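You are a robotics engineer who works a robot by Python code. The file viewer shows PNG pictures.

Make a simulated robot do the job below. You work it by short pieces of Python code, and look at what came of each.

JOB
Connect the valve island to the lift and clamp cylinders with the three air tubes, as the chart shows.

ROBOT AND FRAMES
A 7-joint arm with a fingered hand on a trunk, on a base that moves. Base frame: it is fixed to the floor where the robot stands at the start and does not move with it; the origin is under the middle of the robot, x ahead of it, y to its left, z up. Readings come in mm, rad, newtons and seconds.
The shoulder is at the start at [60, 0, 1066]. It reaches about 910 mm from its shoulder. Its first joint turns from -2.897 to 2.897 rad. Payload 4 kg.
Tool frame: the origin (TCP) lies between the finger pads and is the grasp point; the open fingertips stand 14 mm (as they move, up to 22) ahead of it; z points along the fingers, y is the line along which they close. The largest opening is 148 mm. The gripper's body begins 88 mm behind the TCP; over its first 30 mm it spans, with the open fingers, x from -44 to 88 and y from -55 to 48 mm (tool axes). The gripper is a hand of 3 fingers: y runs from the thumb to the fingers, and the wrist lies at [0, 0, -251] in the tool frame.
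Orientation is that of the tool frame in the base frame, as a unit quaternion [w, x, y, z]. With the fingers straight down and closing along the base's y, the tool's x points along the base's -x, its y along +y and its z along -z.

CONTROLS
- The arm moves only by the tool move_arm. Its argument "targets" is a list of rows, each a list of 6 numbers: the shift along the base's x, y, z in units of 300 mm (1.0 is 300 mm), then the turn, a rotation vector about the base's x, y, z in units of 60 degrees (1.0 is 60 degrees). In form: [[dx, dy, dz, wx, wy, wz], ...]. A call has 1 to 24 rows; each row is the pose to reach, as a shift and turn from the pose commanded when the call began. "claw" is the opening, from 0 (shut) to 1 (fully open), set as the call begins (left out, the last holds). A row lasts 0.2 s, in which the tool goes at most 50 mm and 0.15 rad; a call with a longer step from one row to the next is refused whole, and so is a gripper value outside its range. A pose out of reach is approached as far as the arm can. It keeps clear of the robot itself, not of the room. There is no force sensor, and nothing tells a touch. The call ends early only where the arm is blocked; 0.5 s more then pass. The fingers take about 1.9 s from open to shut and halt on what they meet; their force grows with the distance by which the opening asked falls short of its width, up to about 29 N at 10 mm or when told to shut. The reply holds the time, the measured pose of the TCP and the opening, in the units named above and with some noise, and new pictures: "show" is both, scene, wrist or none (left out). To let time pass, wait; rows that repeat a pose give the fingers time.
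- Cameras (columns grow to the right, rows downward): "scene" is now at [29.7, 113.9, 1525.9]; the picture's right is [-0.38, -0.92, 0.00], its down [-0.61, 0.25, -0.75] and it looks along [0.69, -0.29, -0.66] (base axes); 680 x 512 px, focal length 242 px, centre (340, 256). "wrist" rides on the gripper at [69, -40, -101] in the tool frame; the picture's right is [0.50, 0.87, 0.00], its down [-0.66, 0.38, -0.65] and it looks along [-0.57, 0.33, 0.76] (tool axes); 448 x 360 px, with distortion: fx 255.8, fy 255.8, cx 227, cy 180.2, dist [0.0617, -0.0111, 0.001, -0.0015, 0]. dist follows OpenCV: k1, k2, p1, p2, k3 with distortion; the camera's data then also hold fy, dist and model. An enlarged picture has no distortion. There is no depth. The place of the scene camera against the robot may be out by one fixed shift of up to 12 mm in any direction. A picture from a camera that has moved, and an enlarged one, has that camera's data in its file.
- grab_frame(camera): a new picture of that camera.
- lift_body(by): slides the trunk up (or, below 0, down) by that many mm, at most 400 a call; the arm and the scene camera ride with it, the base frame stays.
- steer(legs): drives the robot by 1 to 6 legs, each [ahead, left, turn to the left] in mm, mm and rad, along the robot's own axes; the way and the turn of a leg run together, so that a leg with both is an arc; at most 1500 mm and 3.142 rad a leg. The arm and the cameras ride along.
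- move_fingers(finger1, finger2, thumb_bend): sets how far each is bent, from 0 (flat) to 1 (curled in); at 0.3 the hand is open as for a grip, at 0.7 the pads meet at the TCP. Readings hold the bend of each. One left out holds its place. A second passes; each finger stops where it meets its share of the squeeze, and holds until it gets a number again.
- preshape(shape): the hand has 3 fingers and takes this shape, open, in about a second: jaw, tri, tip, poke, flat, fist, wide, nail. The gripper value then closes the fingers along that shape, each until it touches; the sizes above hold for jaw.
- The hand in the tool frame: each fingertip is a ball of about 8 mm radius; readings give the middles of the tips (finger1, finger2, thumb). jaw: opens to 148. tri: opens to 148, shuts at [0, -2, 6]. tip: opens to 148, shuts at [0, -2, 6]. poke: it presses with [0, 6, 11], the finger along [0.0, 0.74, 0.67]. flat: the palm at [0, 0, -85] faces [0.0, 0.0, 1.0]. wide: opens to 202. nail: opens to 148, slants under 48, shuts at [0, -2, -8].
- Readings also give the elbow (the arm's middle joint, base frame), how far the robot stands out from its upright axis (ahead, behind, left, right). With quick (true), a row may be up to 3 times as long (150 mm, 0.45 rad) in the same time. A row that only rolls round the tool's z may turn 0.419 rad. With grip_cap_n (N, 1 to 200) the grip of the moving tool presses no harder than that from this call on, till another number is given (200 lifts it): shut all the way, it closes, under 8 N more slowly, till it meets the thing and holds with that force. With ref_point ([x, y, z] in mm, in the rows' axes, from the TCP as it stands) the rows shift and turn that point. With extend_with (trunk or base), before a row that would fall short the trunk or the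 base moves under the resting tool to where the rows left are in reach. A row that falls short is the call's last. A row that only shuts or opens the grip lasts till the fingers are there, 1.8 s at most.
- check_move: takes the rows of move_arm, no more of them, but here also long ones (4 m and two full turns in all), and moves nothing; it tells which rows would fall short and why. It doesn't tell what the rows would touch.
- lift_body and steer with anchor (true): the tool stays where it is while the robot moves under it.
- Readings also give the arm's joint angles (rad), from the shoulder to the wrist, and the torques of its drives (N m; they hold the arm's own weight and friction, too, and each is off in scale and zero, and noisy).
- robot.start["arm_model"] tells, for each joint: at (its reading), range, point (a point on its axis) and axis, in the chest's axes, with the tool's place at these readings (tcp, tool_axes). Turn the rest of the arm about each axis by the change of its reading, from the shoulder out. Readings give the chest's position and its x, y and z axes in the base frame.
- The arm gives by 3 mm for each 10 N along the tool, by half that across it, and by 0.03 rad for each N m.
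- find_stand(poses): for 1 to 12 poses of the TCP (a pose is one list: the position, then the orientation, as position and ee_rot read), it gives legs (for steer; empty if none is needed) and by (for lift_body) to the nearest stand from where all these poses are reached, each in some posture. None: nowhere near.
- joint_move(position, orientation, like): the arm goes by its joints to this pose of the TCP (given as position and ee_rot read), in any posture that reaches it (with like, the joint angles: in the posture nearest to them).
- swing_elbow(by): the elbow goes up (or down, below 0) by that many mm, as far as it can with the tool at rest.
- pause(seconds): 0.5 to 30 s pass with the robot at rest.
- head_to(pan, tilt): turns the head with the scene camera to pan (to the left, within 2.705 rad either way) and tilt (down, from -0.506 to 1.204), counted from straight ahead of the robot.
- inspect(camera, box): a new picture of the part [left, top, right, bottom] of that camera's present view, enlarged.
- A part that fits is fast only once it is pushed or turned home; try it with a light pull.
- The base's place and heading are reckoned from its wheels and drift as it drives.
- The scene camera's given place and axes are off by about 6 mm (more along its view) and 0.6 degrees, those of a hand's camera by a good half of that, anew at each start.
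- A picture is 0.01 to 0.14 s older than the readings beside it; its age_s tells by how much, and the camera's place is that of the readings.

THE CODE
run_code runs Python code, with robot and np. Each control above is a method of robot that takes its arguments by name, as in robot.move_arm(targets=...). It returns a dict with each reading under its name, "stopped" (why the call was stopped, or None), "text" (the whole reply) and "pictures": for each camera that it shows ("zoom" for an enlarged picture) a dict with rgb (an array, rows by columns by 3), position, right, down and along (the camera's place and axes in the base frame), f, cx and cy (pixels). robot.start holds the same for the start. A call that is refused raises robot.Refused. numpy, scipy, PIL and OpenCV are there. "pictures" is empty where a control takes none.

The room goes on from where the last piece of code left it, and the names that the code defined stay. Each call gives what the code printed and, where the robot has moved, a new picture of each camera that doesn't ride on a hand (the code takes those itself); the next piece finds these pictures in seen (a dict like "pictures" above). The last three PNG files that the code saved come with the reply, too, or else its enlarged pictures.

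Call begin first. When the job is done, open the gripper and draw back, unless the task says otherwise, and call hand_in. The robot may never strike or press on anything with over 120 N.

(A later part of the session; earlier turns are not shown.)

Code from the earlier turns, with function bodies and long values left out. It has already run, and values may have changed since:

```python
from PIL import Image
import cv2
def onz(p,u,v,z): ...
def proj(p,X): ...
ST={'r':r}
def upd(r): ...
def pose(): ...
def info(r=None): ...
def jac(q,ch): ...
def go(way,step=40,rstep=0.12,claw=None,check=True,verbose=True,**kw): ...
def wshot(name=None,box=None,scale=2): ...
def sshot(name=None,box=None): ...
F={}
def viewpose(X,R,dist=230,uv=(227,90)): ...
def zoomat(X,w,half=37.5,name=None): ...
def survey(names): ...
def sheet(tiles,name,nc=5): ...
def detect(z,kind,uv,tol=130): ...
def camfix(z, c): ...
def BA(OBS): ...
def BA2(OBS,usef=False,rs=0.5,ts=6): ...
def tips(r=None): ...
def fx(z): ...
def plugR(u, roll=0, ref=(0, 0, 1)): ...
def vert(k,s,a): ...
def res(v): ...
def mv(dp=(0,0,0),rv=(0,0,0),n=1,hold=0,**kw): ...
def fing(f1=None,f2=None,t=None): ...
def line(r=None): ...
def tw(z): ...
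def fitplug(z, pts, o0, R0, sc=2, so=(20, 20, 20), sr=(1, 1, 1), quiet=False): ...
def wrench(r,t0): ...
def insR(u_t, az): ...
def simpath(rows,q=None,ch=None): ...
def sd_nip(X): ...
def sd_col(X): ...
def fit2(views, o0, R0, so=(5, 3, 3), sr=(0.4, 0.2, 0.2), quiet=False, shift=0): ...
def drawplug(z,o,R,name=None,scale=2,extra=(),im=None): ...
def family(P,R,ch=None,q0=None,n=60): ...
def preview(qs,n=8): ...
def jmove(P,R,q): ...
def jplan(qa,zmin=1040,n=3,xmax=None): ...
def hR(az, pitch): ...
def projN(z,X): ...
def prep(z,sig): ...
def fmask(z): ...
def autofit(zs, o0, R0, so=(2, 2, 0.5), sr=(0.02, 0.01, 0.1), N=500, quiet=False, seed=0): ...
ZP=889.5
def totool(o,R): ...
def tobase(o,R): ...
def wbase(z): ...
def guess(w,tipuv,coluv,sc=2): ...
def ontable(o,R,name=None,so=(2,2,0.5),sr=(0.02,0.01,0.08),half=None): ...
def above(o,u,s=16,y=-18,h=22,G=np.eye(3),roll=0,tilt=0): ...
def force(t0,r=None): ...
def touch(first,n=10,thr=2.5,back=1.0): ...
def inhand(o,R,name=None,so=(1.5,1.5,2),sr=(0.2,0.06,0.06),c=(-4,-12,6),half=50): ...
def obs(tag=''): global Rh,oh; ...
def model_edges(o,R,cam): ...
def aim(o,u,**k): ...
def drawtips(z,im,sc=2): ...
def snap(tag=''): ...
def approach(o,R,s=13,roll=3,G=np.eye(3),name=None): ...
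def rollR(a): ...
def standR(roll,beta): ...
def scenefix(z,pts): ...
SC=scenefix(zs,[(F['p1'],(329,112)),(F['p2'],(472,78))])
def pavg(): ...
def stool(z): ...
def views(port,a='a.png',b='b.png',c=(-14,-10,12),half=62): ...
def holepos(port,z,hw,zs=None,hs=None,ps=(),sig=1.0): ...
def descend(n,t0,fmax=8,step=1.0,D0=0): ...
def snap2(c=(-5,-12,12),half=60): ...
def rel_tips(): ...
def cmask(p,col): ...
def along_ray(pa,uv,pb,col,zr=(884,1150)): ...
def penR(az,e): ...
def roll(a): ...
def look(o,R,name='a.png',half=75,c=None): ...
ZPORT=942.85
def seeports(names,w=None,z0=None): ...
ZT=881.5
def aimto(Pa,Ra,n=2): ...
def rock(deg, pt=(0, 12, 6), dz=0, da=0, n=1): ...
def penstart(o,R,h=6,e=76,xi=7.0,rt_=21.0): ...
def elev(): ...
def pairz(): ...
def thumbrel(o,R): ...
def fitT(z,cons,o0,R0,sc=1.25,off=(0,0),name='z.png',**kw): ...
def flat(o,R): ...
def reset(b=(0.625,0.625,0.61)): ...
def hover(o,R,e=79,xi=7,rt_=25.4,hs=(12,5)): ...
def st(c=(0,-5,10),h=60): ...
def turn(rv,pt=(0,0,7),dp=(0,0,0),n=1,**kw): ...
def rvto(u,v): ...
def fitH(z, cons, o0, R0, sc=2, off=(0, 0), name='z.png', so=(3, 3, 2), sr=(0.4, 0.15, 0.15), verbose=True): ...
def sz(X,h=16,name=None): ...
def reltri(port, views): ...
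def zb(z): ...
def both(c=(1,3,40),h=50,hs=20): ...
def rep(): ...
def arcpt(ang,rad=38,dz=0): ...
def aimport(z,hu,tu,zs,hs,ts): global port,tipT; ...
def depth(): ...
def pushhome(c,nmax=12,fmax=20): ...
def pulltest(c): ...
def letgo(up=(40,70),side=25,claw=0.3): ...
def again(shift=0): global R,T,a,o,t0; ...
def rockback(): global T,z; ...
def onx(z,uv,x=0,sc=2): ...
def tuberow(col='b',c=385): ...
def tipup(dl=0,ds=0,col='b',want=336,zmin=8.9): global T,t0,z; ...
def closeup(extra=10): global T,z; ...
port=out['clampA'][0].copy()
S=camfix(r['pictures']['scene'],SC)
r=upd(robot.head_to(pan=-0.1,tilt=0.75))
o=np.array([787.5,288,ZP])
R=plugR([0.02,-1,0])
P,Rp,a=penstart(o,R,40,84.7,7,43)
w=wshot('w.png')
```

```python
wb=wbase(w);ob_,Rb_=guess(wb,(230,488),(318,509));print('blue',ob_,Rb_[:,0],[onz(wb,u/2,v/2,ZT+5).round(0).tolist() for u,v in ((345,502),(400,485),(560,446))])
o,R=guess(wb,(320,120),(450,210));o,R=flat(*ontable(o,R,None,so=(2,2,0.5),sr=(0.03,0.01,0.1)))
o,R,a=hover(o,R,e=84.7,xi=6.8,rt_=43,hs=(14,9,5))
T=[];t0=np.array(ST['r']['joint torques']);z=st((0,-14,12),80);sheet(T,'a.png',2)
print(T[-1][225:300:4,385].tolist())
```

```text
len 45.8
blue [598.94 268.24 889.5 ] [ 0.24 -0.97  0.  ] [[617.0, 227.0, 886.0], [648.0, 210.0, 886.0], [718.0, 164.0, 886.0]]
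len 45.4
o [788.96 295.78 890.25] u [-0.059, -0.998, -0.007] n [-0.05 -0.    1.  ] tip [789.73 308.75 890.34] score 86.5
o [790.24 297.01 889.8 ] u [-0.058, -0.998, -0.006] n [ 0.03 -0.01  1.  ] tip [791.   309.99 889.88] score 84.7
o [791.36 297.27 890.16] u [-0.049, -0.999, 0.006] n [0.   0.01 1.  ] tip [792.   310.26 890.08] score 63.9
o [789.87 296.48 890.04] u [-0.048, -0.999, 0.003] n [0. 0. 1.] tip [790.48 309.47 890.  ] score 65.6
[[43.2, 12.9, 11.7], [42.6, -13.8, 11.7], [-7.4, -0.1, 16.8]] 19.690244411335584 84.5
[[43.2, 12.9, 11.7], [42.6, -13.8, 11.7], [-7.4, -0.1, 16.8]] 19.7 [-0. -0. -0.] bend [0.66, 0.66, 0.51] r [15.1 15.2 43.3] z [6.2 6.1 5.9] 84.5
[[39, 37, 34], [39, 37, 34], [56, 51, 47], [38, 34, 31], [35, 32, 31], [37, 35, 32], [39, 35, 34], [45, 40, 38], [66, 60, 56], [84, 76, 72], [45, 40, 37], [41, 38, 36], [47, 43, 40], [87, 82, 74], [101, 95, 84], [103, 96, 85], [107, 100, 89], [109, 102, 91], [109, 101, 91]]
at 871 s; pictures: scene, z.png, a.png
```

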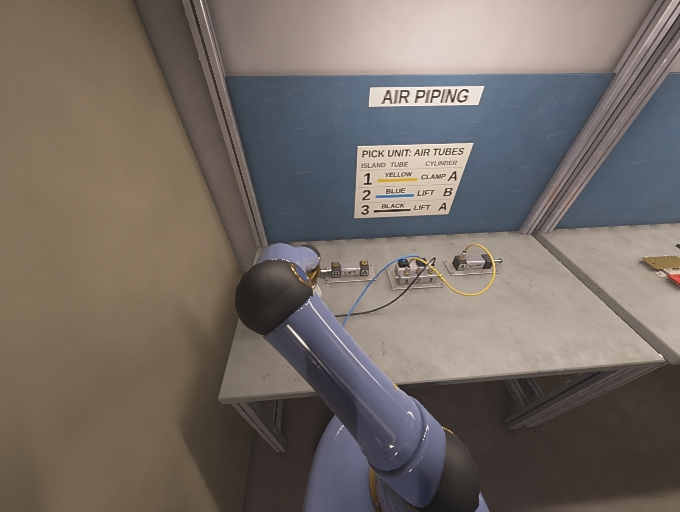

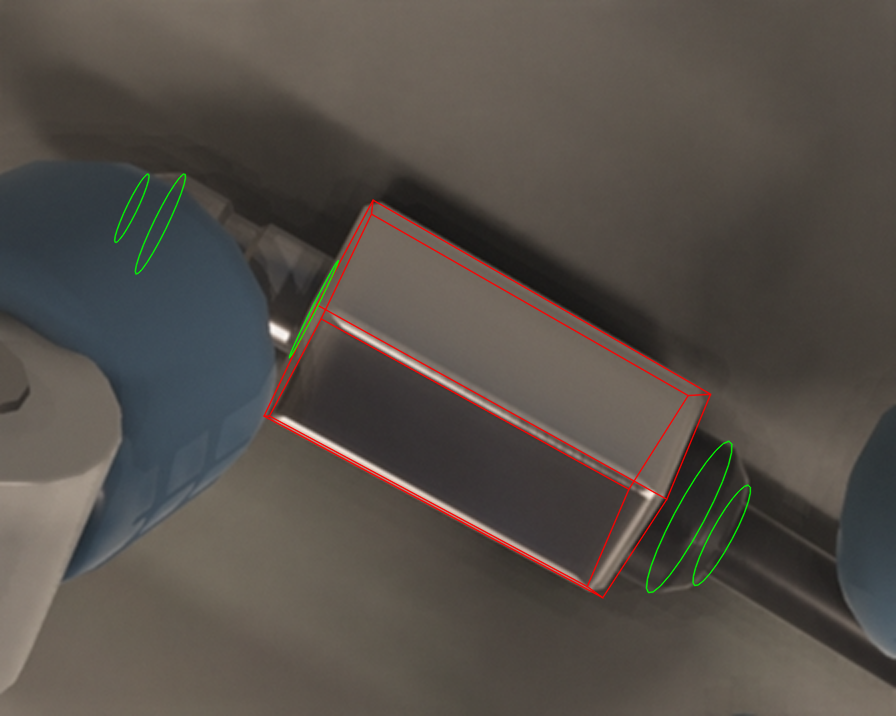

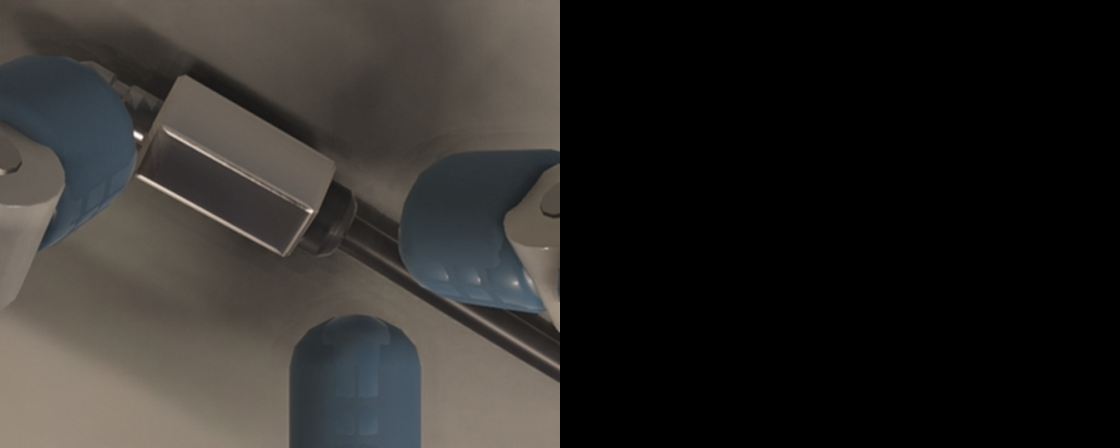

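```python
T=[];t0=np.array(ST['r']['joint torques']);z=st((0,-14,12),80)
w=wshot('w.png')
sheet(T,'a.png',2)
print(o,R[:,0])
```

```text
[[43.2, 12.9, 11.7], [42.6, -13.8, 11.7], [-7.4, -0.1, 16.8]] 19.7 [-0. -0. -0.] bend [0.66, 0.66, 0.51] r [15.1 15.2 43.3] z [6.2 6.1 5.9] 84.5
[789.87 296.48 889.5 ] [-0.05 -1.    0.  ]
at 871 s; pictures: w.png, a.png
```

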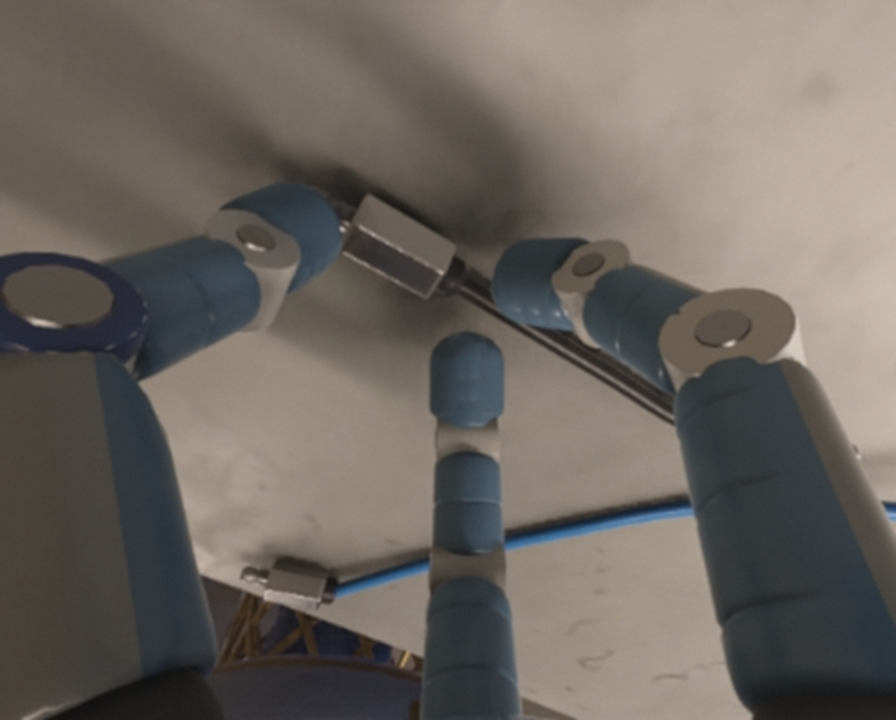

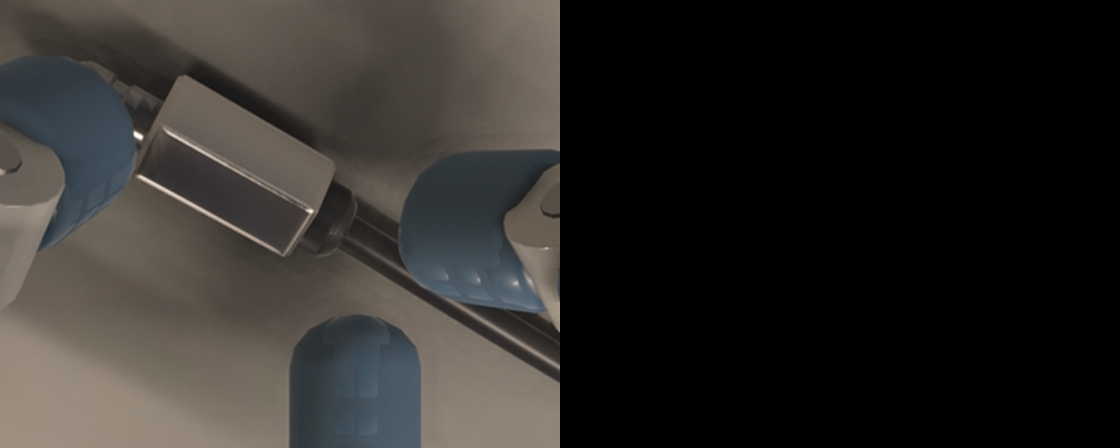

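```python
T=[]
mv([0,0,-(pairz()-13.5)],n=3);t0=np.array(ST['r']['joint torques']);st((0,-14,12),80)
mv([0,0,-(pairz()-9.8)],n=3);st((0,-14,12),80)
sheet(T,'a.png',2)
```

```text
[[42.9, 13.7, 4.8], [42.3, -12.9, 4.8], [-7.6, 0.8, 10.0]] 12.8 [-0. -0. -0.] bend [0.66, 0.66, 0.51] r [15.1 15.2 43.3] z [6.2 6.1 5.9] 84.4
[[43.2, 14.3, 2.4], [42.6, -12.4, 2.4], [-7.3, 1.3, 7.7]] 10.4 [-0.1  0.6  2.6] bend [0.66, 0.66, 0.51] r [15.1 15.2 43.3] z [6.2 6.1 5.9] 84.3
at 874 s; pictures: scene, a.png
```

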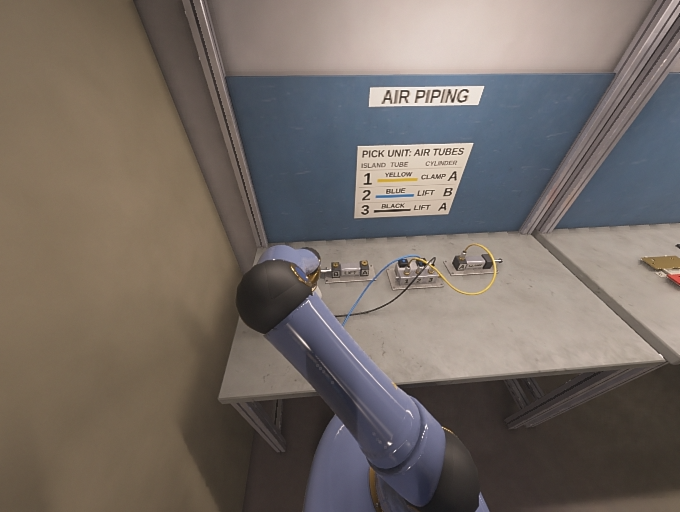

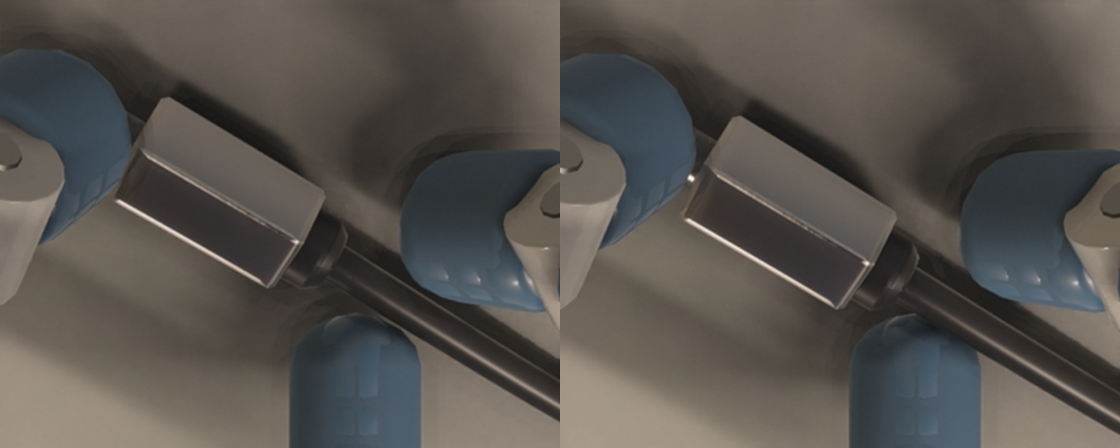

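```python
T=[]
mv([0,0,-1.0],n=1);st((0,-14,12),80)
sheet(T,'a.png',2)
```

```text
[[43.2, 14.3, 2.4], [42.6, -12.4, 2.4], [-7.4, 1.3, 7.7]] 10.4 [-0.3  0.8  2.2] bend [0.66, 0.66, 0.51] r [15.1 15.2 43.3] z [6.2 6.1 5.9] 84.3
at 875 s; pictures: scene, a.png
```

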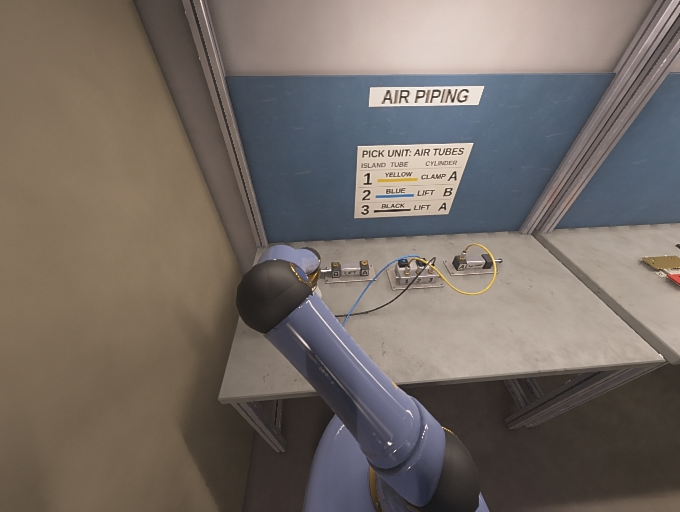

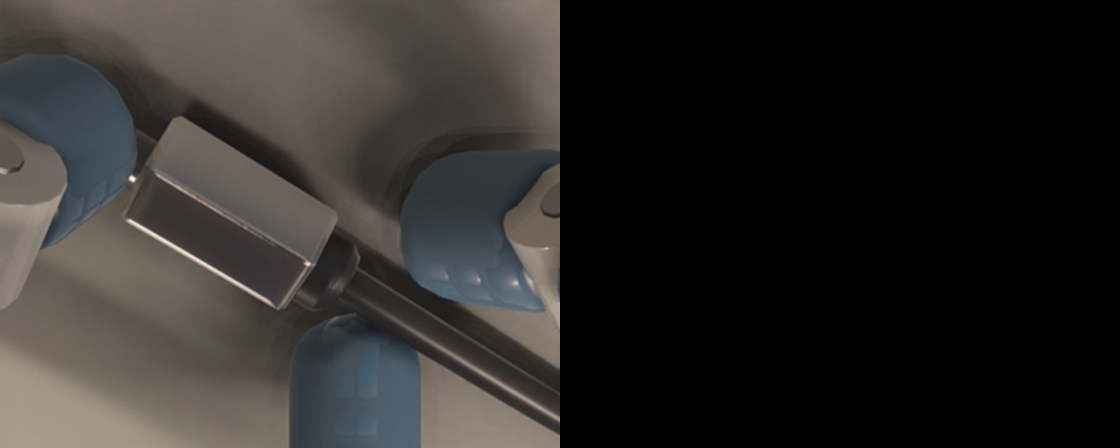

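```python
T=[]
mv([0,0,-1.2],n=1);st((0,-14,12),80)
sheet(T,'a.png',2)
```

```text
[[42.2, 13.9, 0.1], [41.6, -12.8, 0.2], [-8.4, 0.8, 5.5]] 8.2 [-0.4  0.8  3.3] bend [0.66, 0.66, 0.51] r [15.1 15.2 43.3] z [6.2 6.1 5.9] 84.3
at 876 s; pictures: scene, a.png
```

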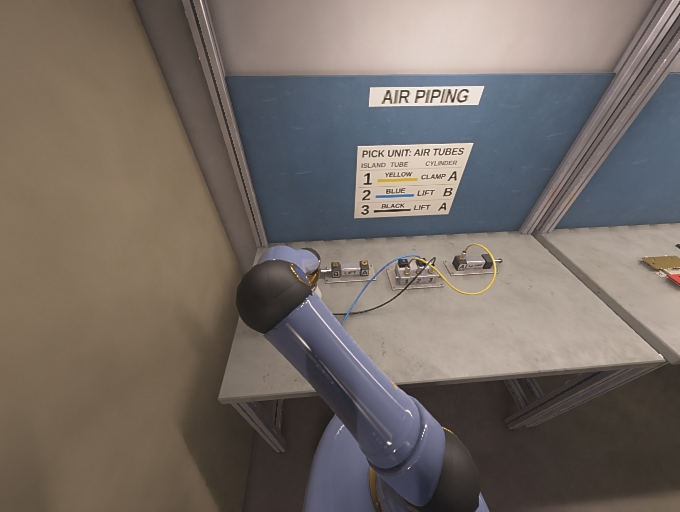

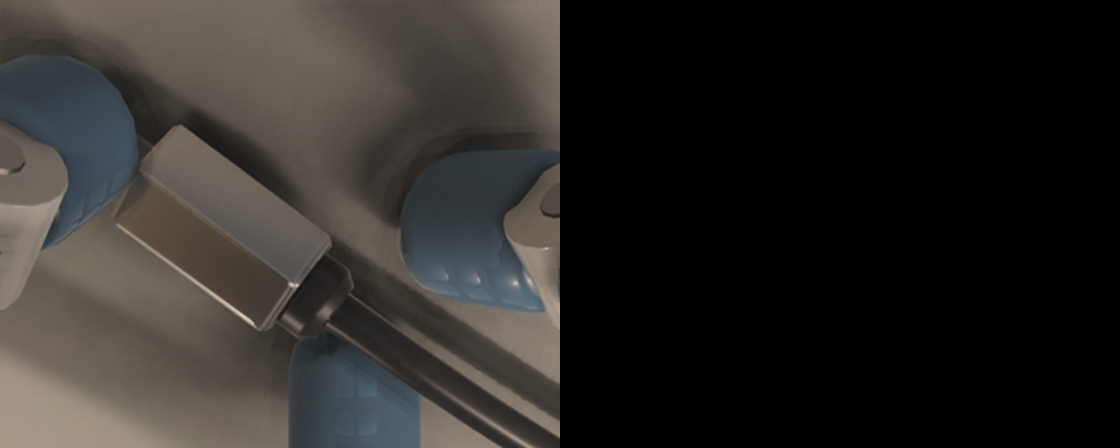

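```python
T=[]
fing(0.695,0.695,0.518);z=st((0,-14,12),80)
sheet(T,'a.png',2)
```

```text
[[40.0, 9.2, 0.3], [38.9, -5.8, 0.9], [-6.3, 1.0, 3.9]] 8.6 [-0.2  0.9  2.7] bend [0.69, 0.7, 0.53] r [10.   7.5 41.3] z [6.1 5.6 7.1] 84.3
at 878 s; pictures: scene, a.png
```

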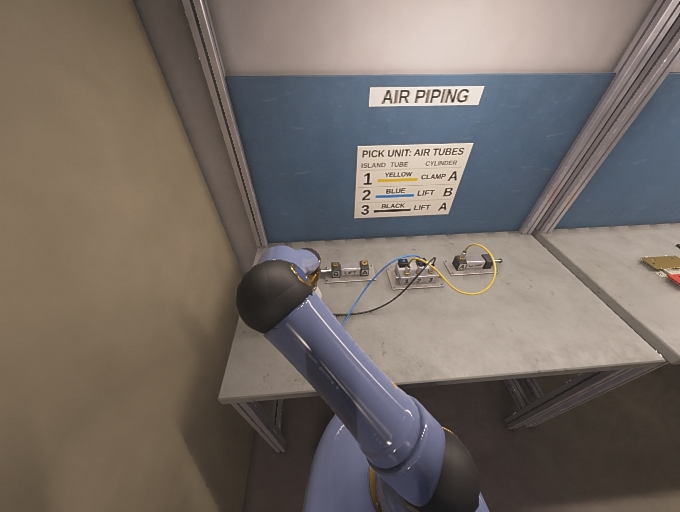

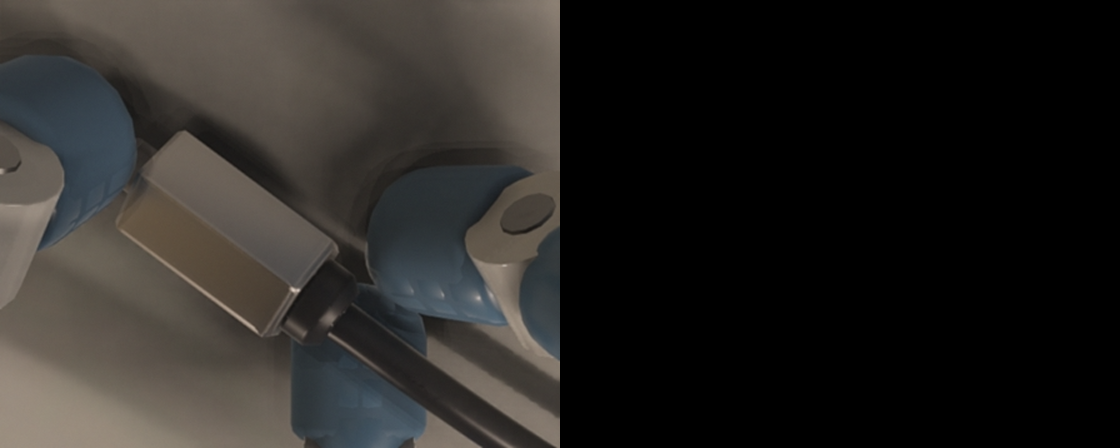

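```python
rockback()
```

```text
[[39.9, 8.7, 3.0], [39.6, -8.9, 3.1], [-6.6, -0.7, 16.2]] 11.1 [-0.5 -1.5  0.3] bend [0.69, 0.69, 0.51] r [10.  10.2 43.2] z [6.1 6.  5.8] 74.5
[[39.7, 9.2, 7.8], [39.5, -8.4, 8.0], [-1.7, -0.3, 32.5]] 15.9 [-0.4 -2.6 -0.3] bend [0.69, 0.69, 0.51] r [10.  10.2 43.2] z [6.1 6.  5.8] 59.5
[[38.6, 8.9, 10.1], [38.5, -8.7, 10.3], [5.6, -0.5, 45.2]] 18.2 [ 0.2 -2.9 -1.7] bend [0.68, 0.69, 0.51] r [10.  10.2 43.2] z [6.1 6.  5.8] 43.6
[[37.2, 10.2, 12.7], [37.2, -7.4, 13.0], [14.6, 0.8, 55.4]] 20.9 [ 0.9 -3.1 -3. ] bend [0.68, 0.69, 0.51] r [10.  10.2 43.2] z [6.1 6.  5.8] 28.2
t 882.1 pos [789.9, 256.6, 909.2] x [0.999, -0.047, 0.0] z [0.041, 0.88, -0.473] open 34.1 stop None
  J [-0.222, 0.941, -0.337, 1.829, 1.456, 1.374, 0.396] elbow [623.8, 124.2, 1304.0] base [274.4, 104.9, -0.101] chestz 1132.3
at 882 s; pictures: scene, a.png, z.png
```

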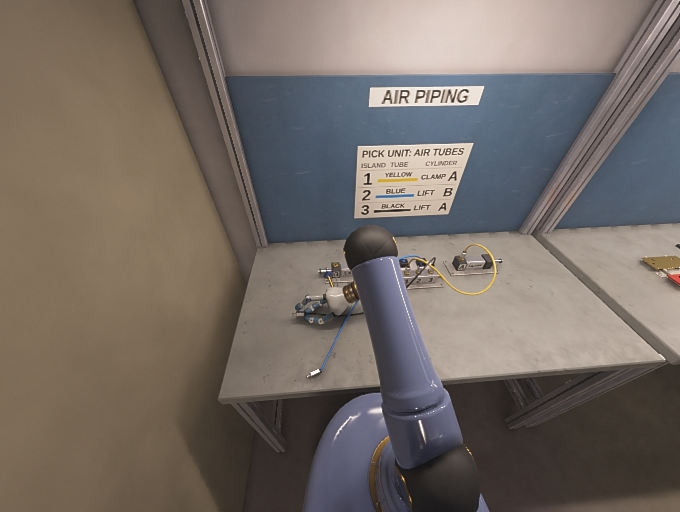

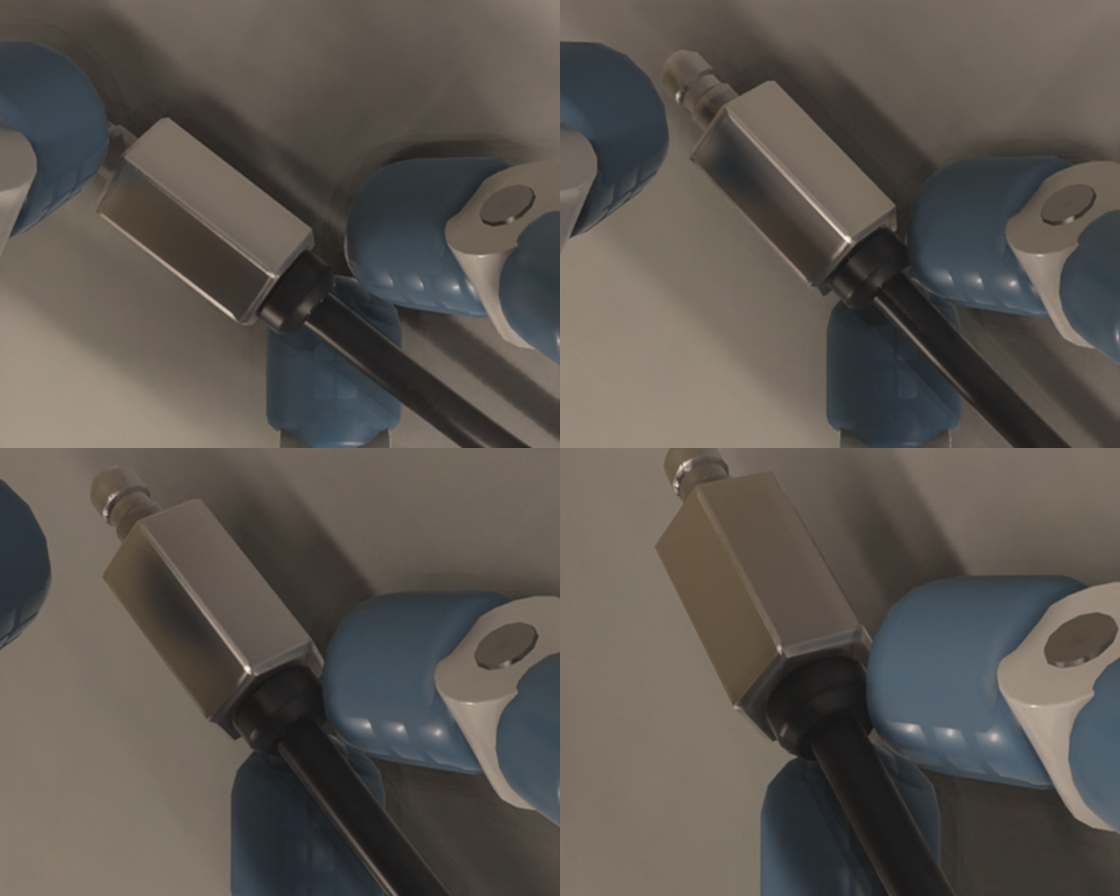

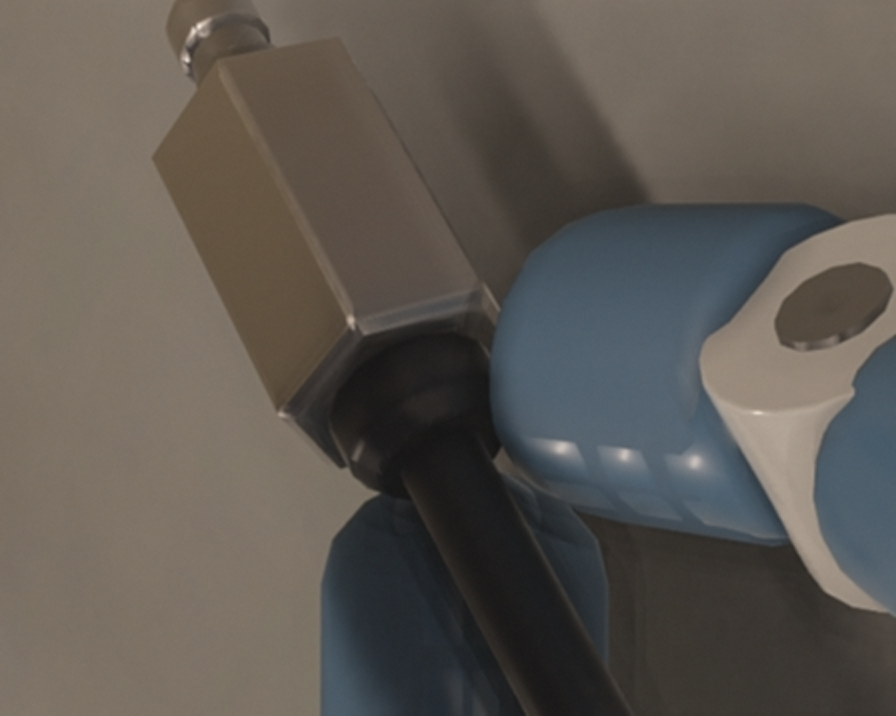

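```python
closeup(6)
```

```text
[[37.6, 9.5, 16.5], [37.6, -8.1, 16.8], [19.5, 0.2, 61.2]] 24.6 [ 0.8 -3.4 -3.3] bend [0.68, 0.69, 0.51] r [10.  10.2 43.2] z [6.1 6.  5.8] 22.4
[[37.3, 8.9, 16.2], [36.7, -6.8, 16.5], [29.5, 0.8, 34.8]] 24.3 [ 1.  -3.2 -3.3] bend [0.69, 0.69, 0.67] r [ 9.3  9.  15.3] z [6.4 6.8 6.5] 22.4
[[37.0, 9.7, 15.9], [36.2, -5.3, 16.7], [30.0, 1.3, 30.4]] 24.3 [ 1.  -3.1 -3.3] bend [0.68, 0.7, 0.69] r [10.   7.5 11. ] z [6.8 7.2 7.7] 22.4
at 890 s; pictures: scene, a.png
```

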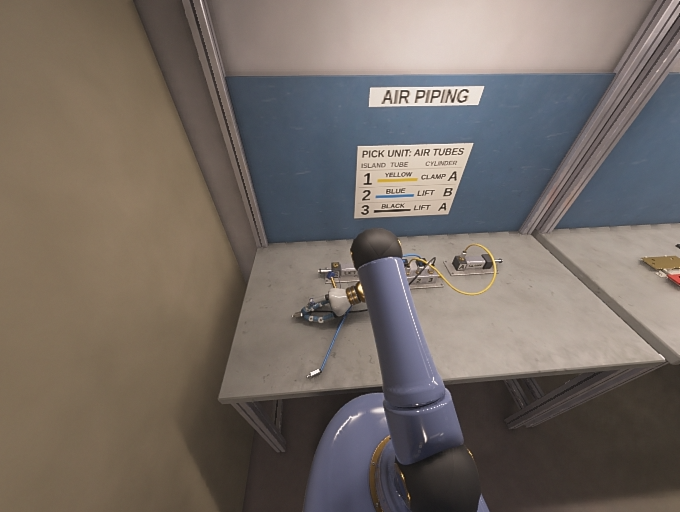

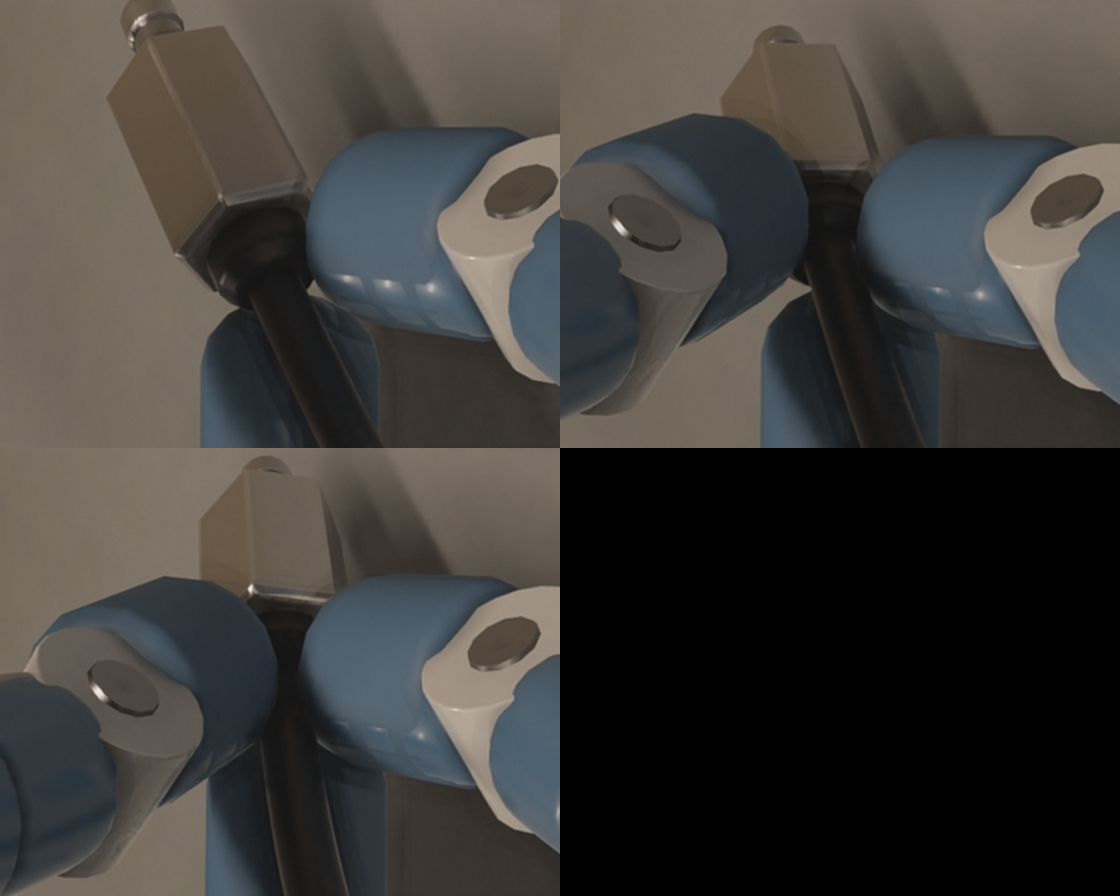

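```python
T=[]
rock(22,pt=(0,0,7),dz=22,n=5);st((0,-2,25),60)
rock(23,pt=(0,0,7),dz=25,n=5);st((0,-2,25),60)
rock(20,pt=(0,0,7),dz=30,da=-10,n=5);st((0,-2,25),60)
info()
sheet(T,'a.png',2)
w=wshot('w.png')
```

```text
[[38.9, 9.9, 39.3], [37.8, -5.1, 39.7], [27.0, 1.6, 50.1]] 47.5 [-0.2 -3.4 -1.1] bend [0.68, 0.7, 0.69] r [10.   7.5 11. ] z [6.8 7.2 7.7] 44.3
[[38.2, 10.2, 65.4], [38.6, -4.9, 65.2], [24.6, 1.7, 70.4]] 73.3 [-1.7 -2.2  0.7] bend [0.68, 0.7, 0.69] r [ 9.4  7.5 11. ] z [7.2 7.2 7.7] 67.6
[[46.6, 10.4, 98.2], [47.0, -4.7, 98.2], [32.0, 1.9, 98.4]] 106.2 [-1.2 -1.5 -1. ] bend [0.68, 0.7, 0.69] r [ 9.4  7.5 11. ] z [7.2 7.2 7.7] 87.5
t 898.8 pos [788.8, 253.9, 996.2] x [0.999, -0.048, 0.001] z [0.003, 0.044, -0.999] open 0.0 stop None
  J [-0.995, 0.648, -0.829, 1.705, 0.595, 1.038, 1.473] elbow [493.0, 256.4, 1386.5] base [274.4, 104.9, -0.101] chestz 1129.2
at 901 s; pictures: scene, a.png, w.png
```

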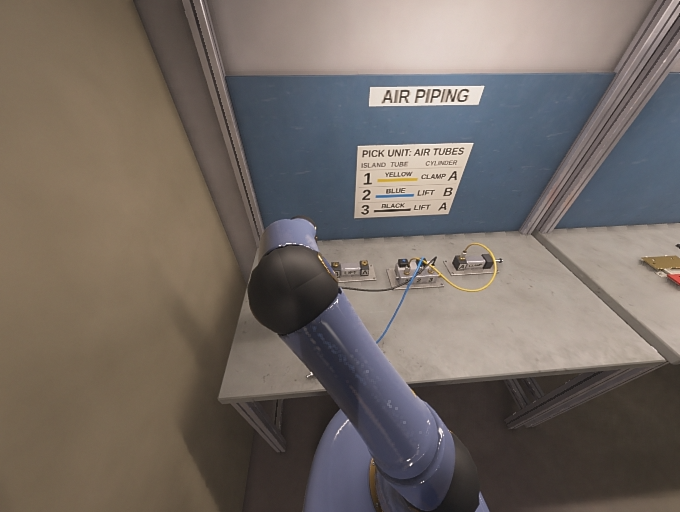

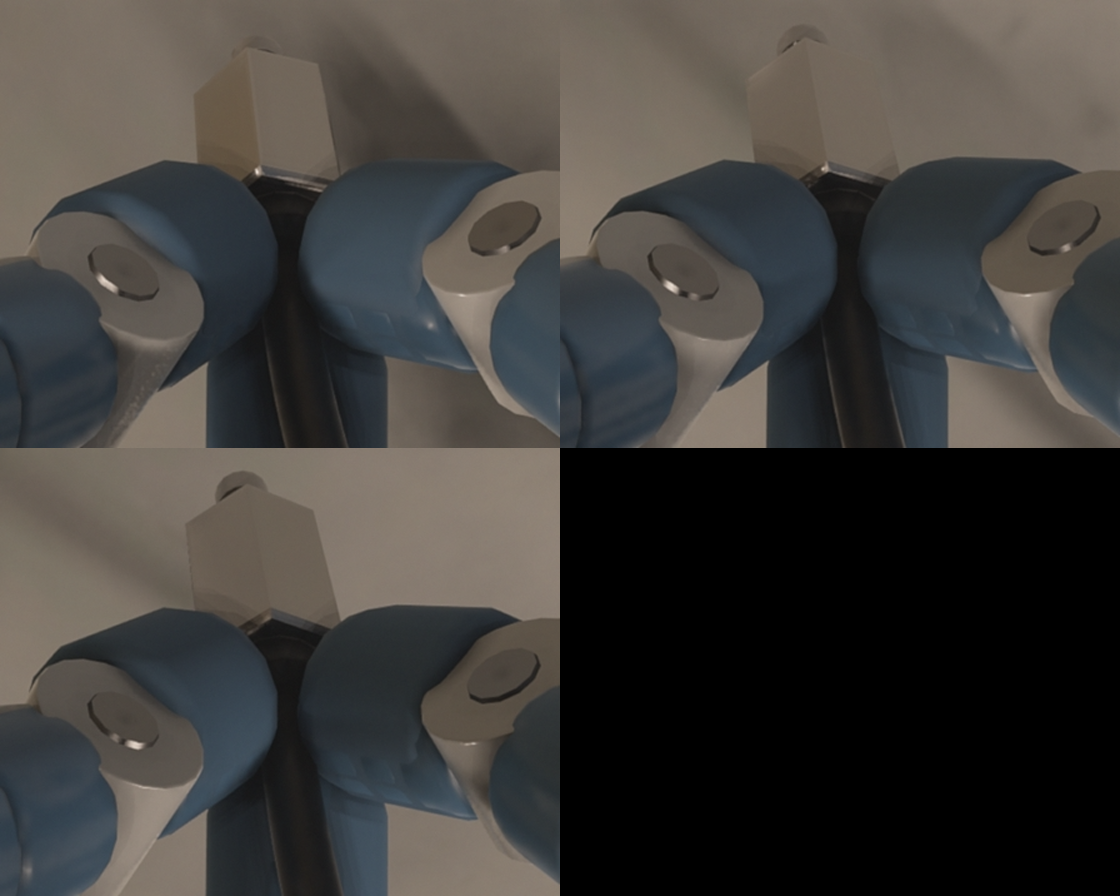

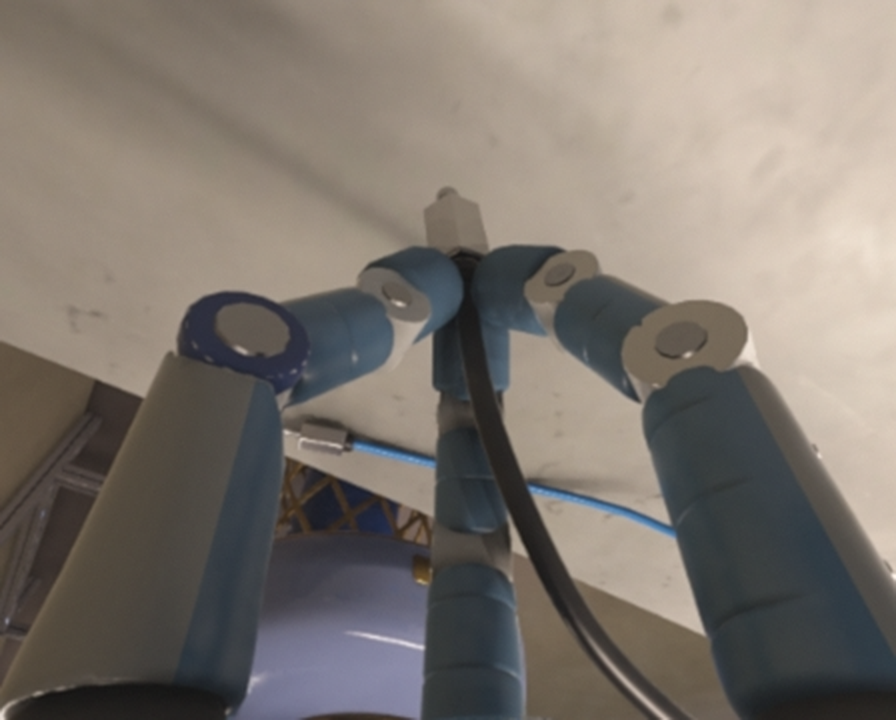

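```python
wb=wbase(w)
for uv in [(290,432),(348,441),(435,462),(530,488),(675,532)]: print(uv,onz(wb,uv[0]/2,uv[1]/2,ZP-2))
for uv in [(0,345),(283,455),(700,630)]: print('edge',onz(wb,uv[0]/2,uv[1]/2,ZT))
P,Rt=pose()
go([(P+[40,-60,45],penR(80,88))],step=16,rstep=0.05)
S=sshot('b.png',[250,200,530,410])
w=wshot('w.png')
```

```text
(290, 432) [594.56 277.1  887.5 ]
(348, 441) [604.34 243.18 887.5 ]
(435, 462) [613.14 187.37 887.5 ]
(530, 488) [621.04 120.86 887.5 ]
(675, 532) [630.96   7.65 887.5 ]
edge [579.68 432.72 881.5 ]
edge [562.68 274.56 881.5 ]
edge [ 517.58 -124.36  881.5 ]
t 902.7 pos [829.3, 191.2, 1038.2] x [0.985, -0.175, -0.003] z [0.003, 0.032, -0.999] open 0.0 stop None
  J [-0.859, 0.682, -0.901, 1.536, 0.592, 1.203, 1.494] elbow [517.5, 239.6, 1381.3] base [274.4, 104.9, -0.101] chestz 1131.1
at 903 s; pictures: scene, b.png, w.png
```

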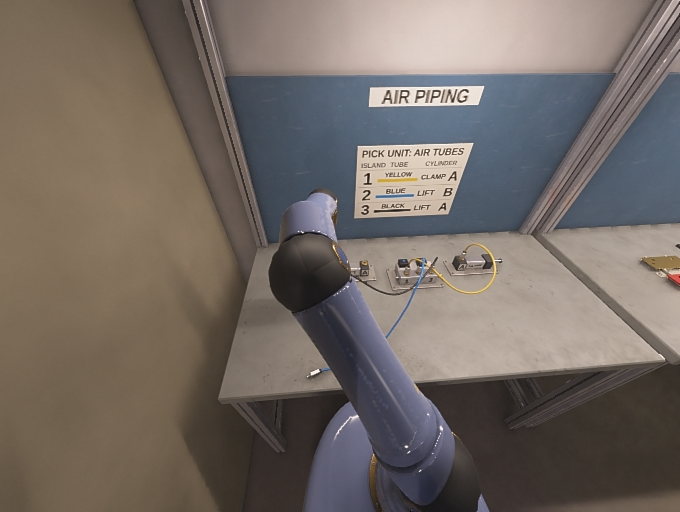

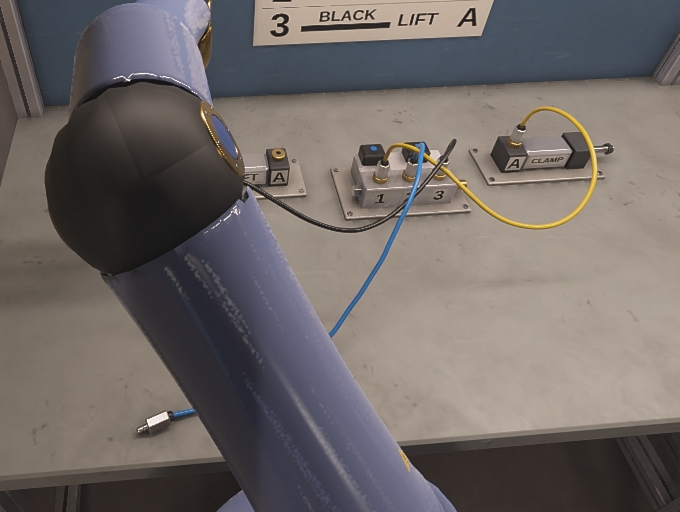

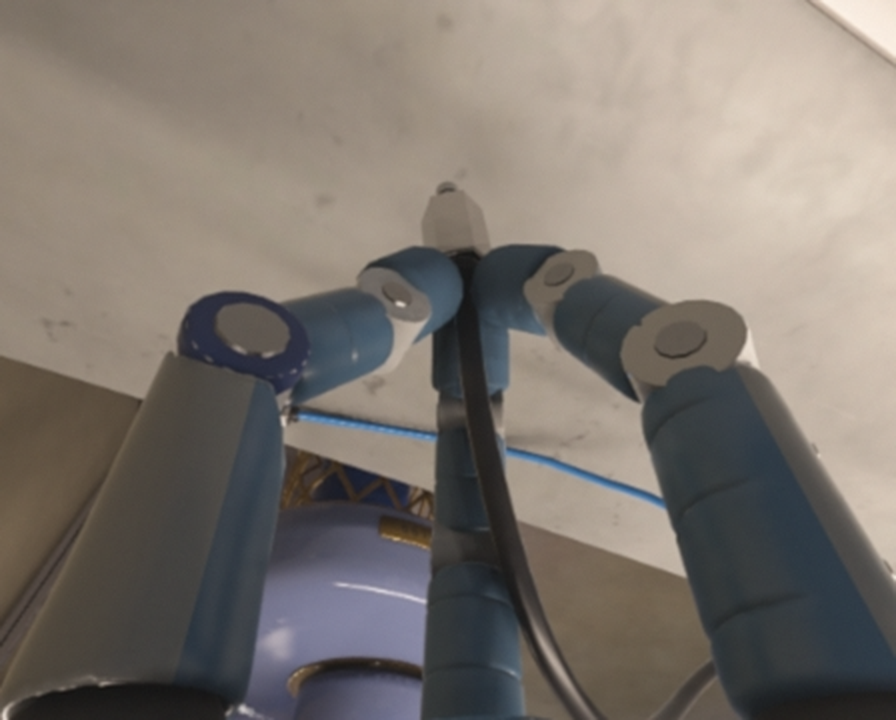

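```python
go([(np.array([890,100,1050.]),penR(62,88)),(np.array([945,12,1045.]),penR(48,88))],step=16,rstep=0.05)
F['liftA']=np.array([950,10,942.85]);F['liftB']=np.array([962,120,942.85])
w=wshot('w.png')
out=seeports(['liftA'],wbase(w))
S=sshot('b.png',[280,200,480,350])
```

```text
t 906.0 pos [945.8, 12.7, 1044.8] x [0.742, -0.67, 0.002] z [0.028, 0.028, -0.999] open 0.0 stop None
  J [-0.264, 1.025, -0.874, 0.833, 0.754, 1.503, 1.859] elbow [633.4, 123.3, 1286.1] base [274.4, 104.9, -0.101] chestz 1131.1
liftA [951.78  17.75 942.85] [1.78 7.75 0.  ]
at 906 s; pictures: scene, w.png, b.png
```

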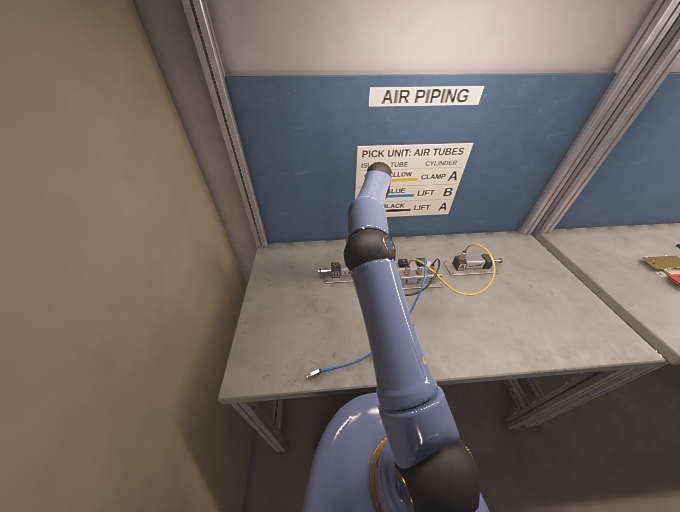

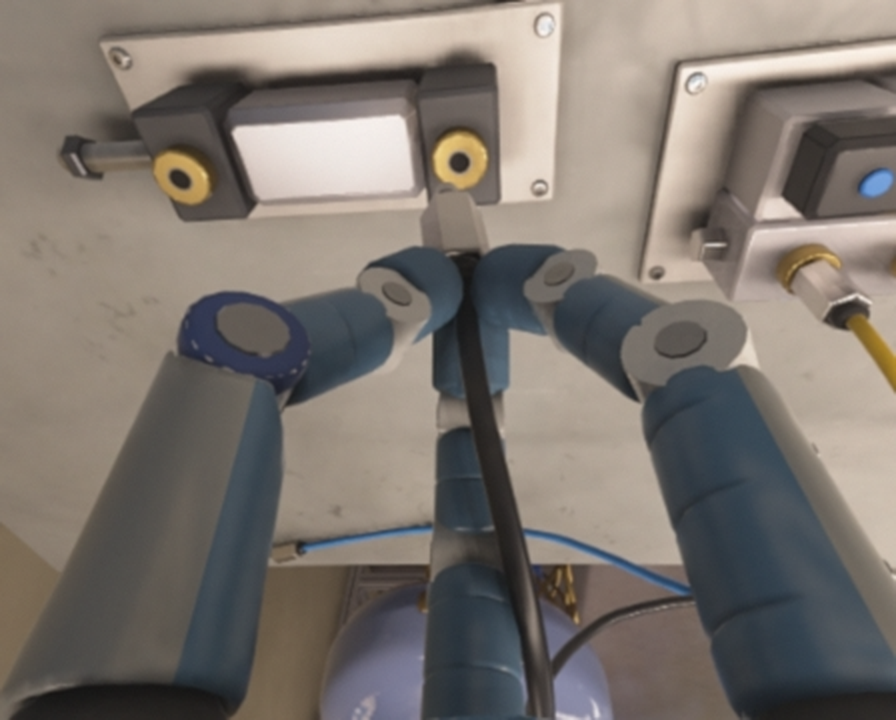

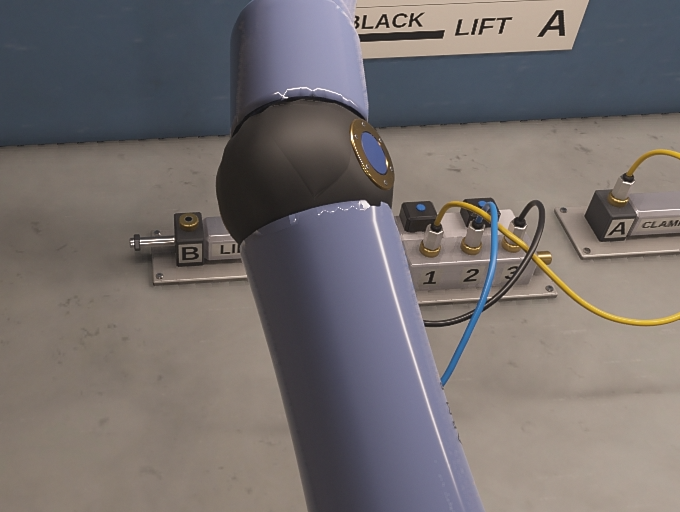

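```python
F['liftA']=out['liftA'][0].copy()
wb=wbase(w);F['liftB']=onz(wb,180/2,179/2,942.85);print(F['liftB'])
out=seeports(['liftA','liftB'],wb)
for n in out:
    zz=out[n][1];el=detect(zz,'port',proj(zz,F[n]),tol=150);print(n,el)
    c0=np.array(el[0]);ang=np.radians(el[2]);
    for k,dirv in enumerate([np.array([np.cos(ang),np.sin(ang)]),np.array([-np.sin(ang),np.cos(ang)])]):
        p1=onz(zz,*(c0+dirv*el[1][k]/2),942.85);p2=onz(zz,*(c0-dirv*el[1][k]/2),942.85);print('  width',np.linalg.norm(p1-p2))
T=[];c=(0,-2,38);z=snap2(c,37.5)
Image.fromarray(cv2.resize(z['rgb'],None,fx=2,fy=2,interpolation=cv2.INTER_CUBIC)).save('z.png')
Image.fromarray(np.hstack([out[n][1]['rgb'] for n in out])).save('a.png')
```

```text
[966.11 128.67 942.85]
liftA [951.77  17.76 942.85] [-0.01  0.01  0.  ]
liftB [966.1  128.7  942.85] [-0.02  0.03  0.  ]
liftA ((224.15089416503906, 177.89085388183594), (62.832176208496094, 63.03584289550781), 130.77015686035156)
  width 8.153114962229294
  width 8.138903643554
liftB ((221.6316375732422, 179.19610595703125), (49.619293212890625, 71.2568359375), 129.49755859375)
  width 8.132470089583812
  width 8.182325261201989
at 906 s; pictures: z.png, a.png
```

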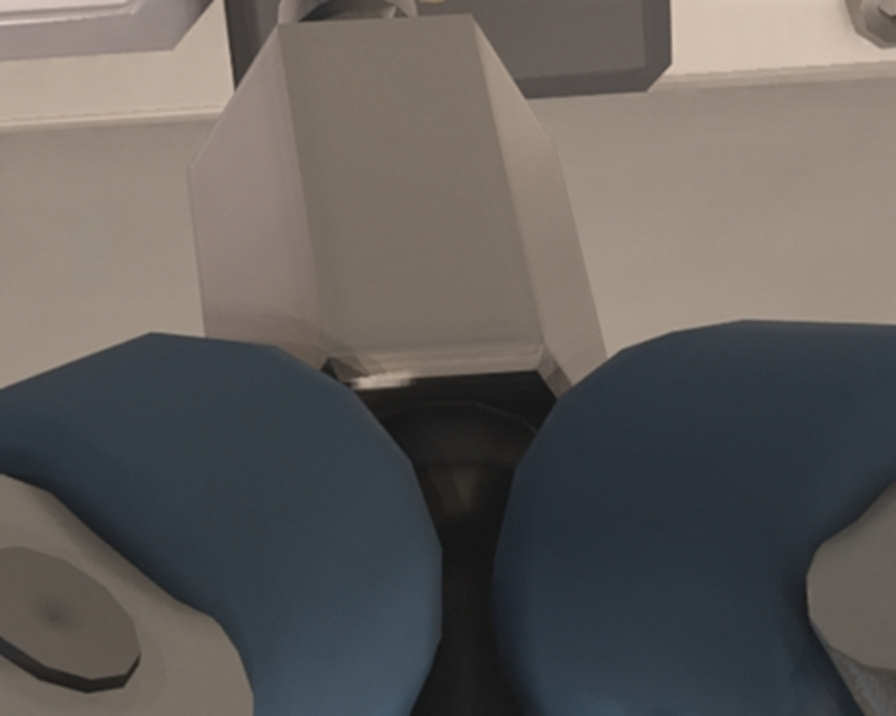

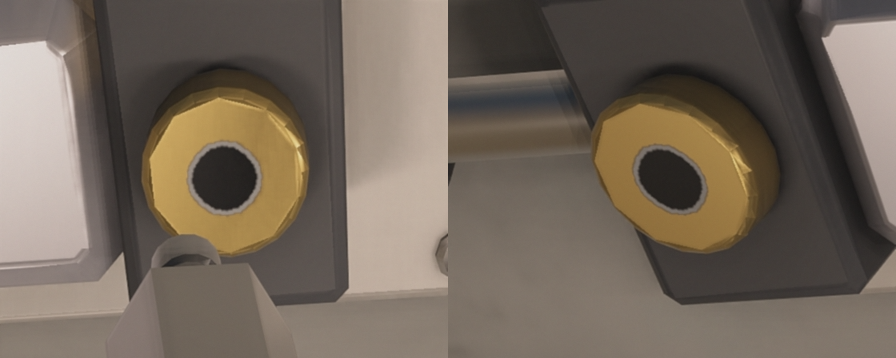

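```python
port=F['liftA'].copy()
T=[];c=(0,-3,48);z=snap2(c,37.5)
Image.fromarray(cv2.resize(z['rgb'],None,fx=2,fy=2,interpolation=cv2.INTER_CUBIC)).save('z.png')
```

```text
at 906 s; pictures: z.png
```

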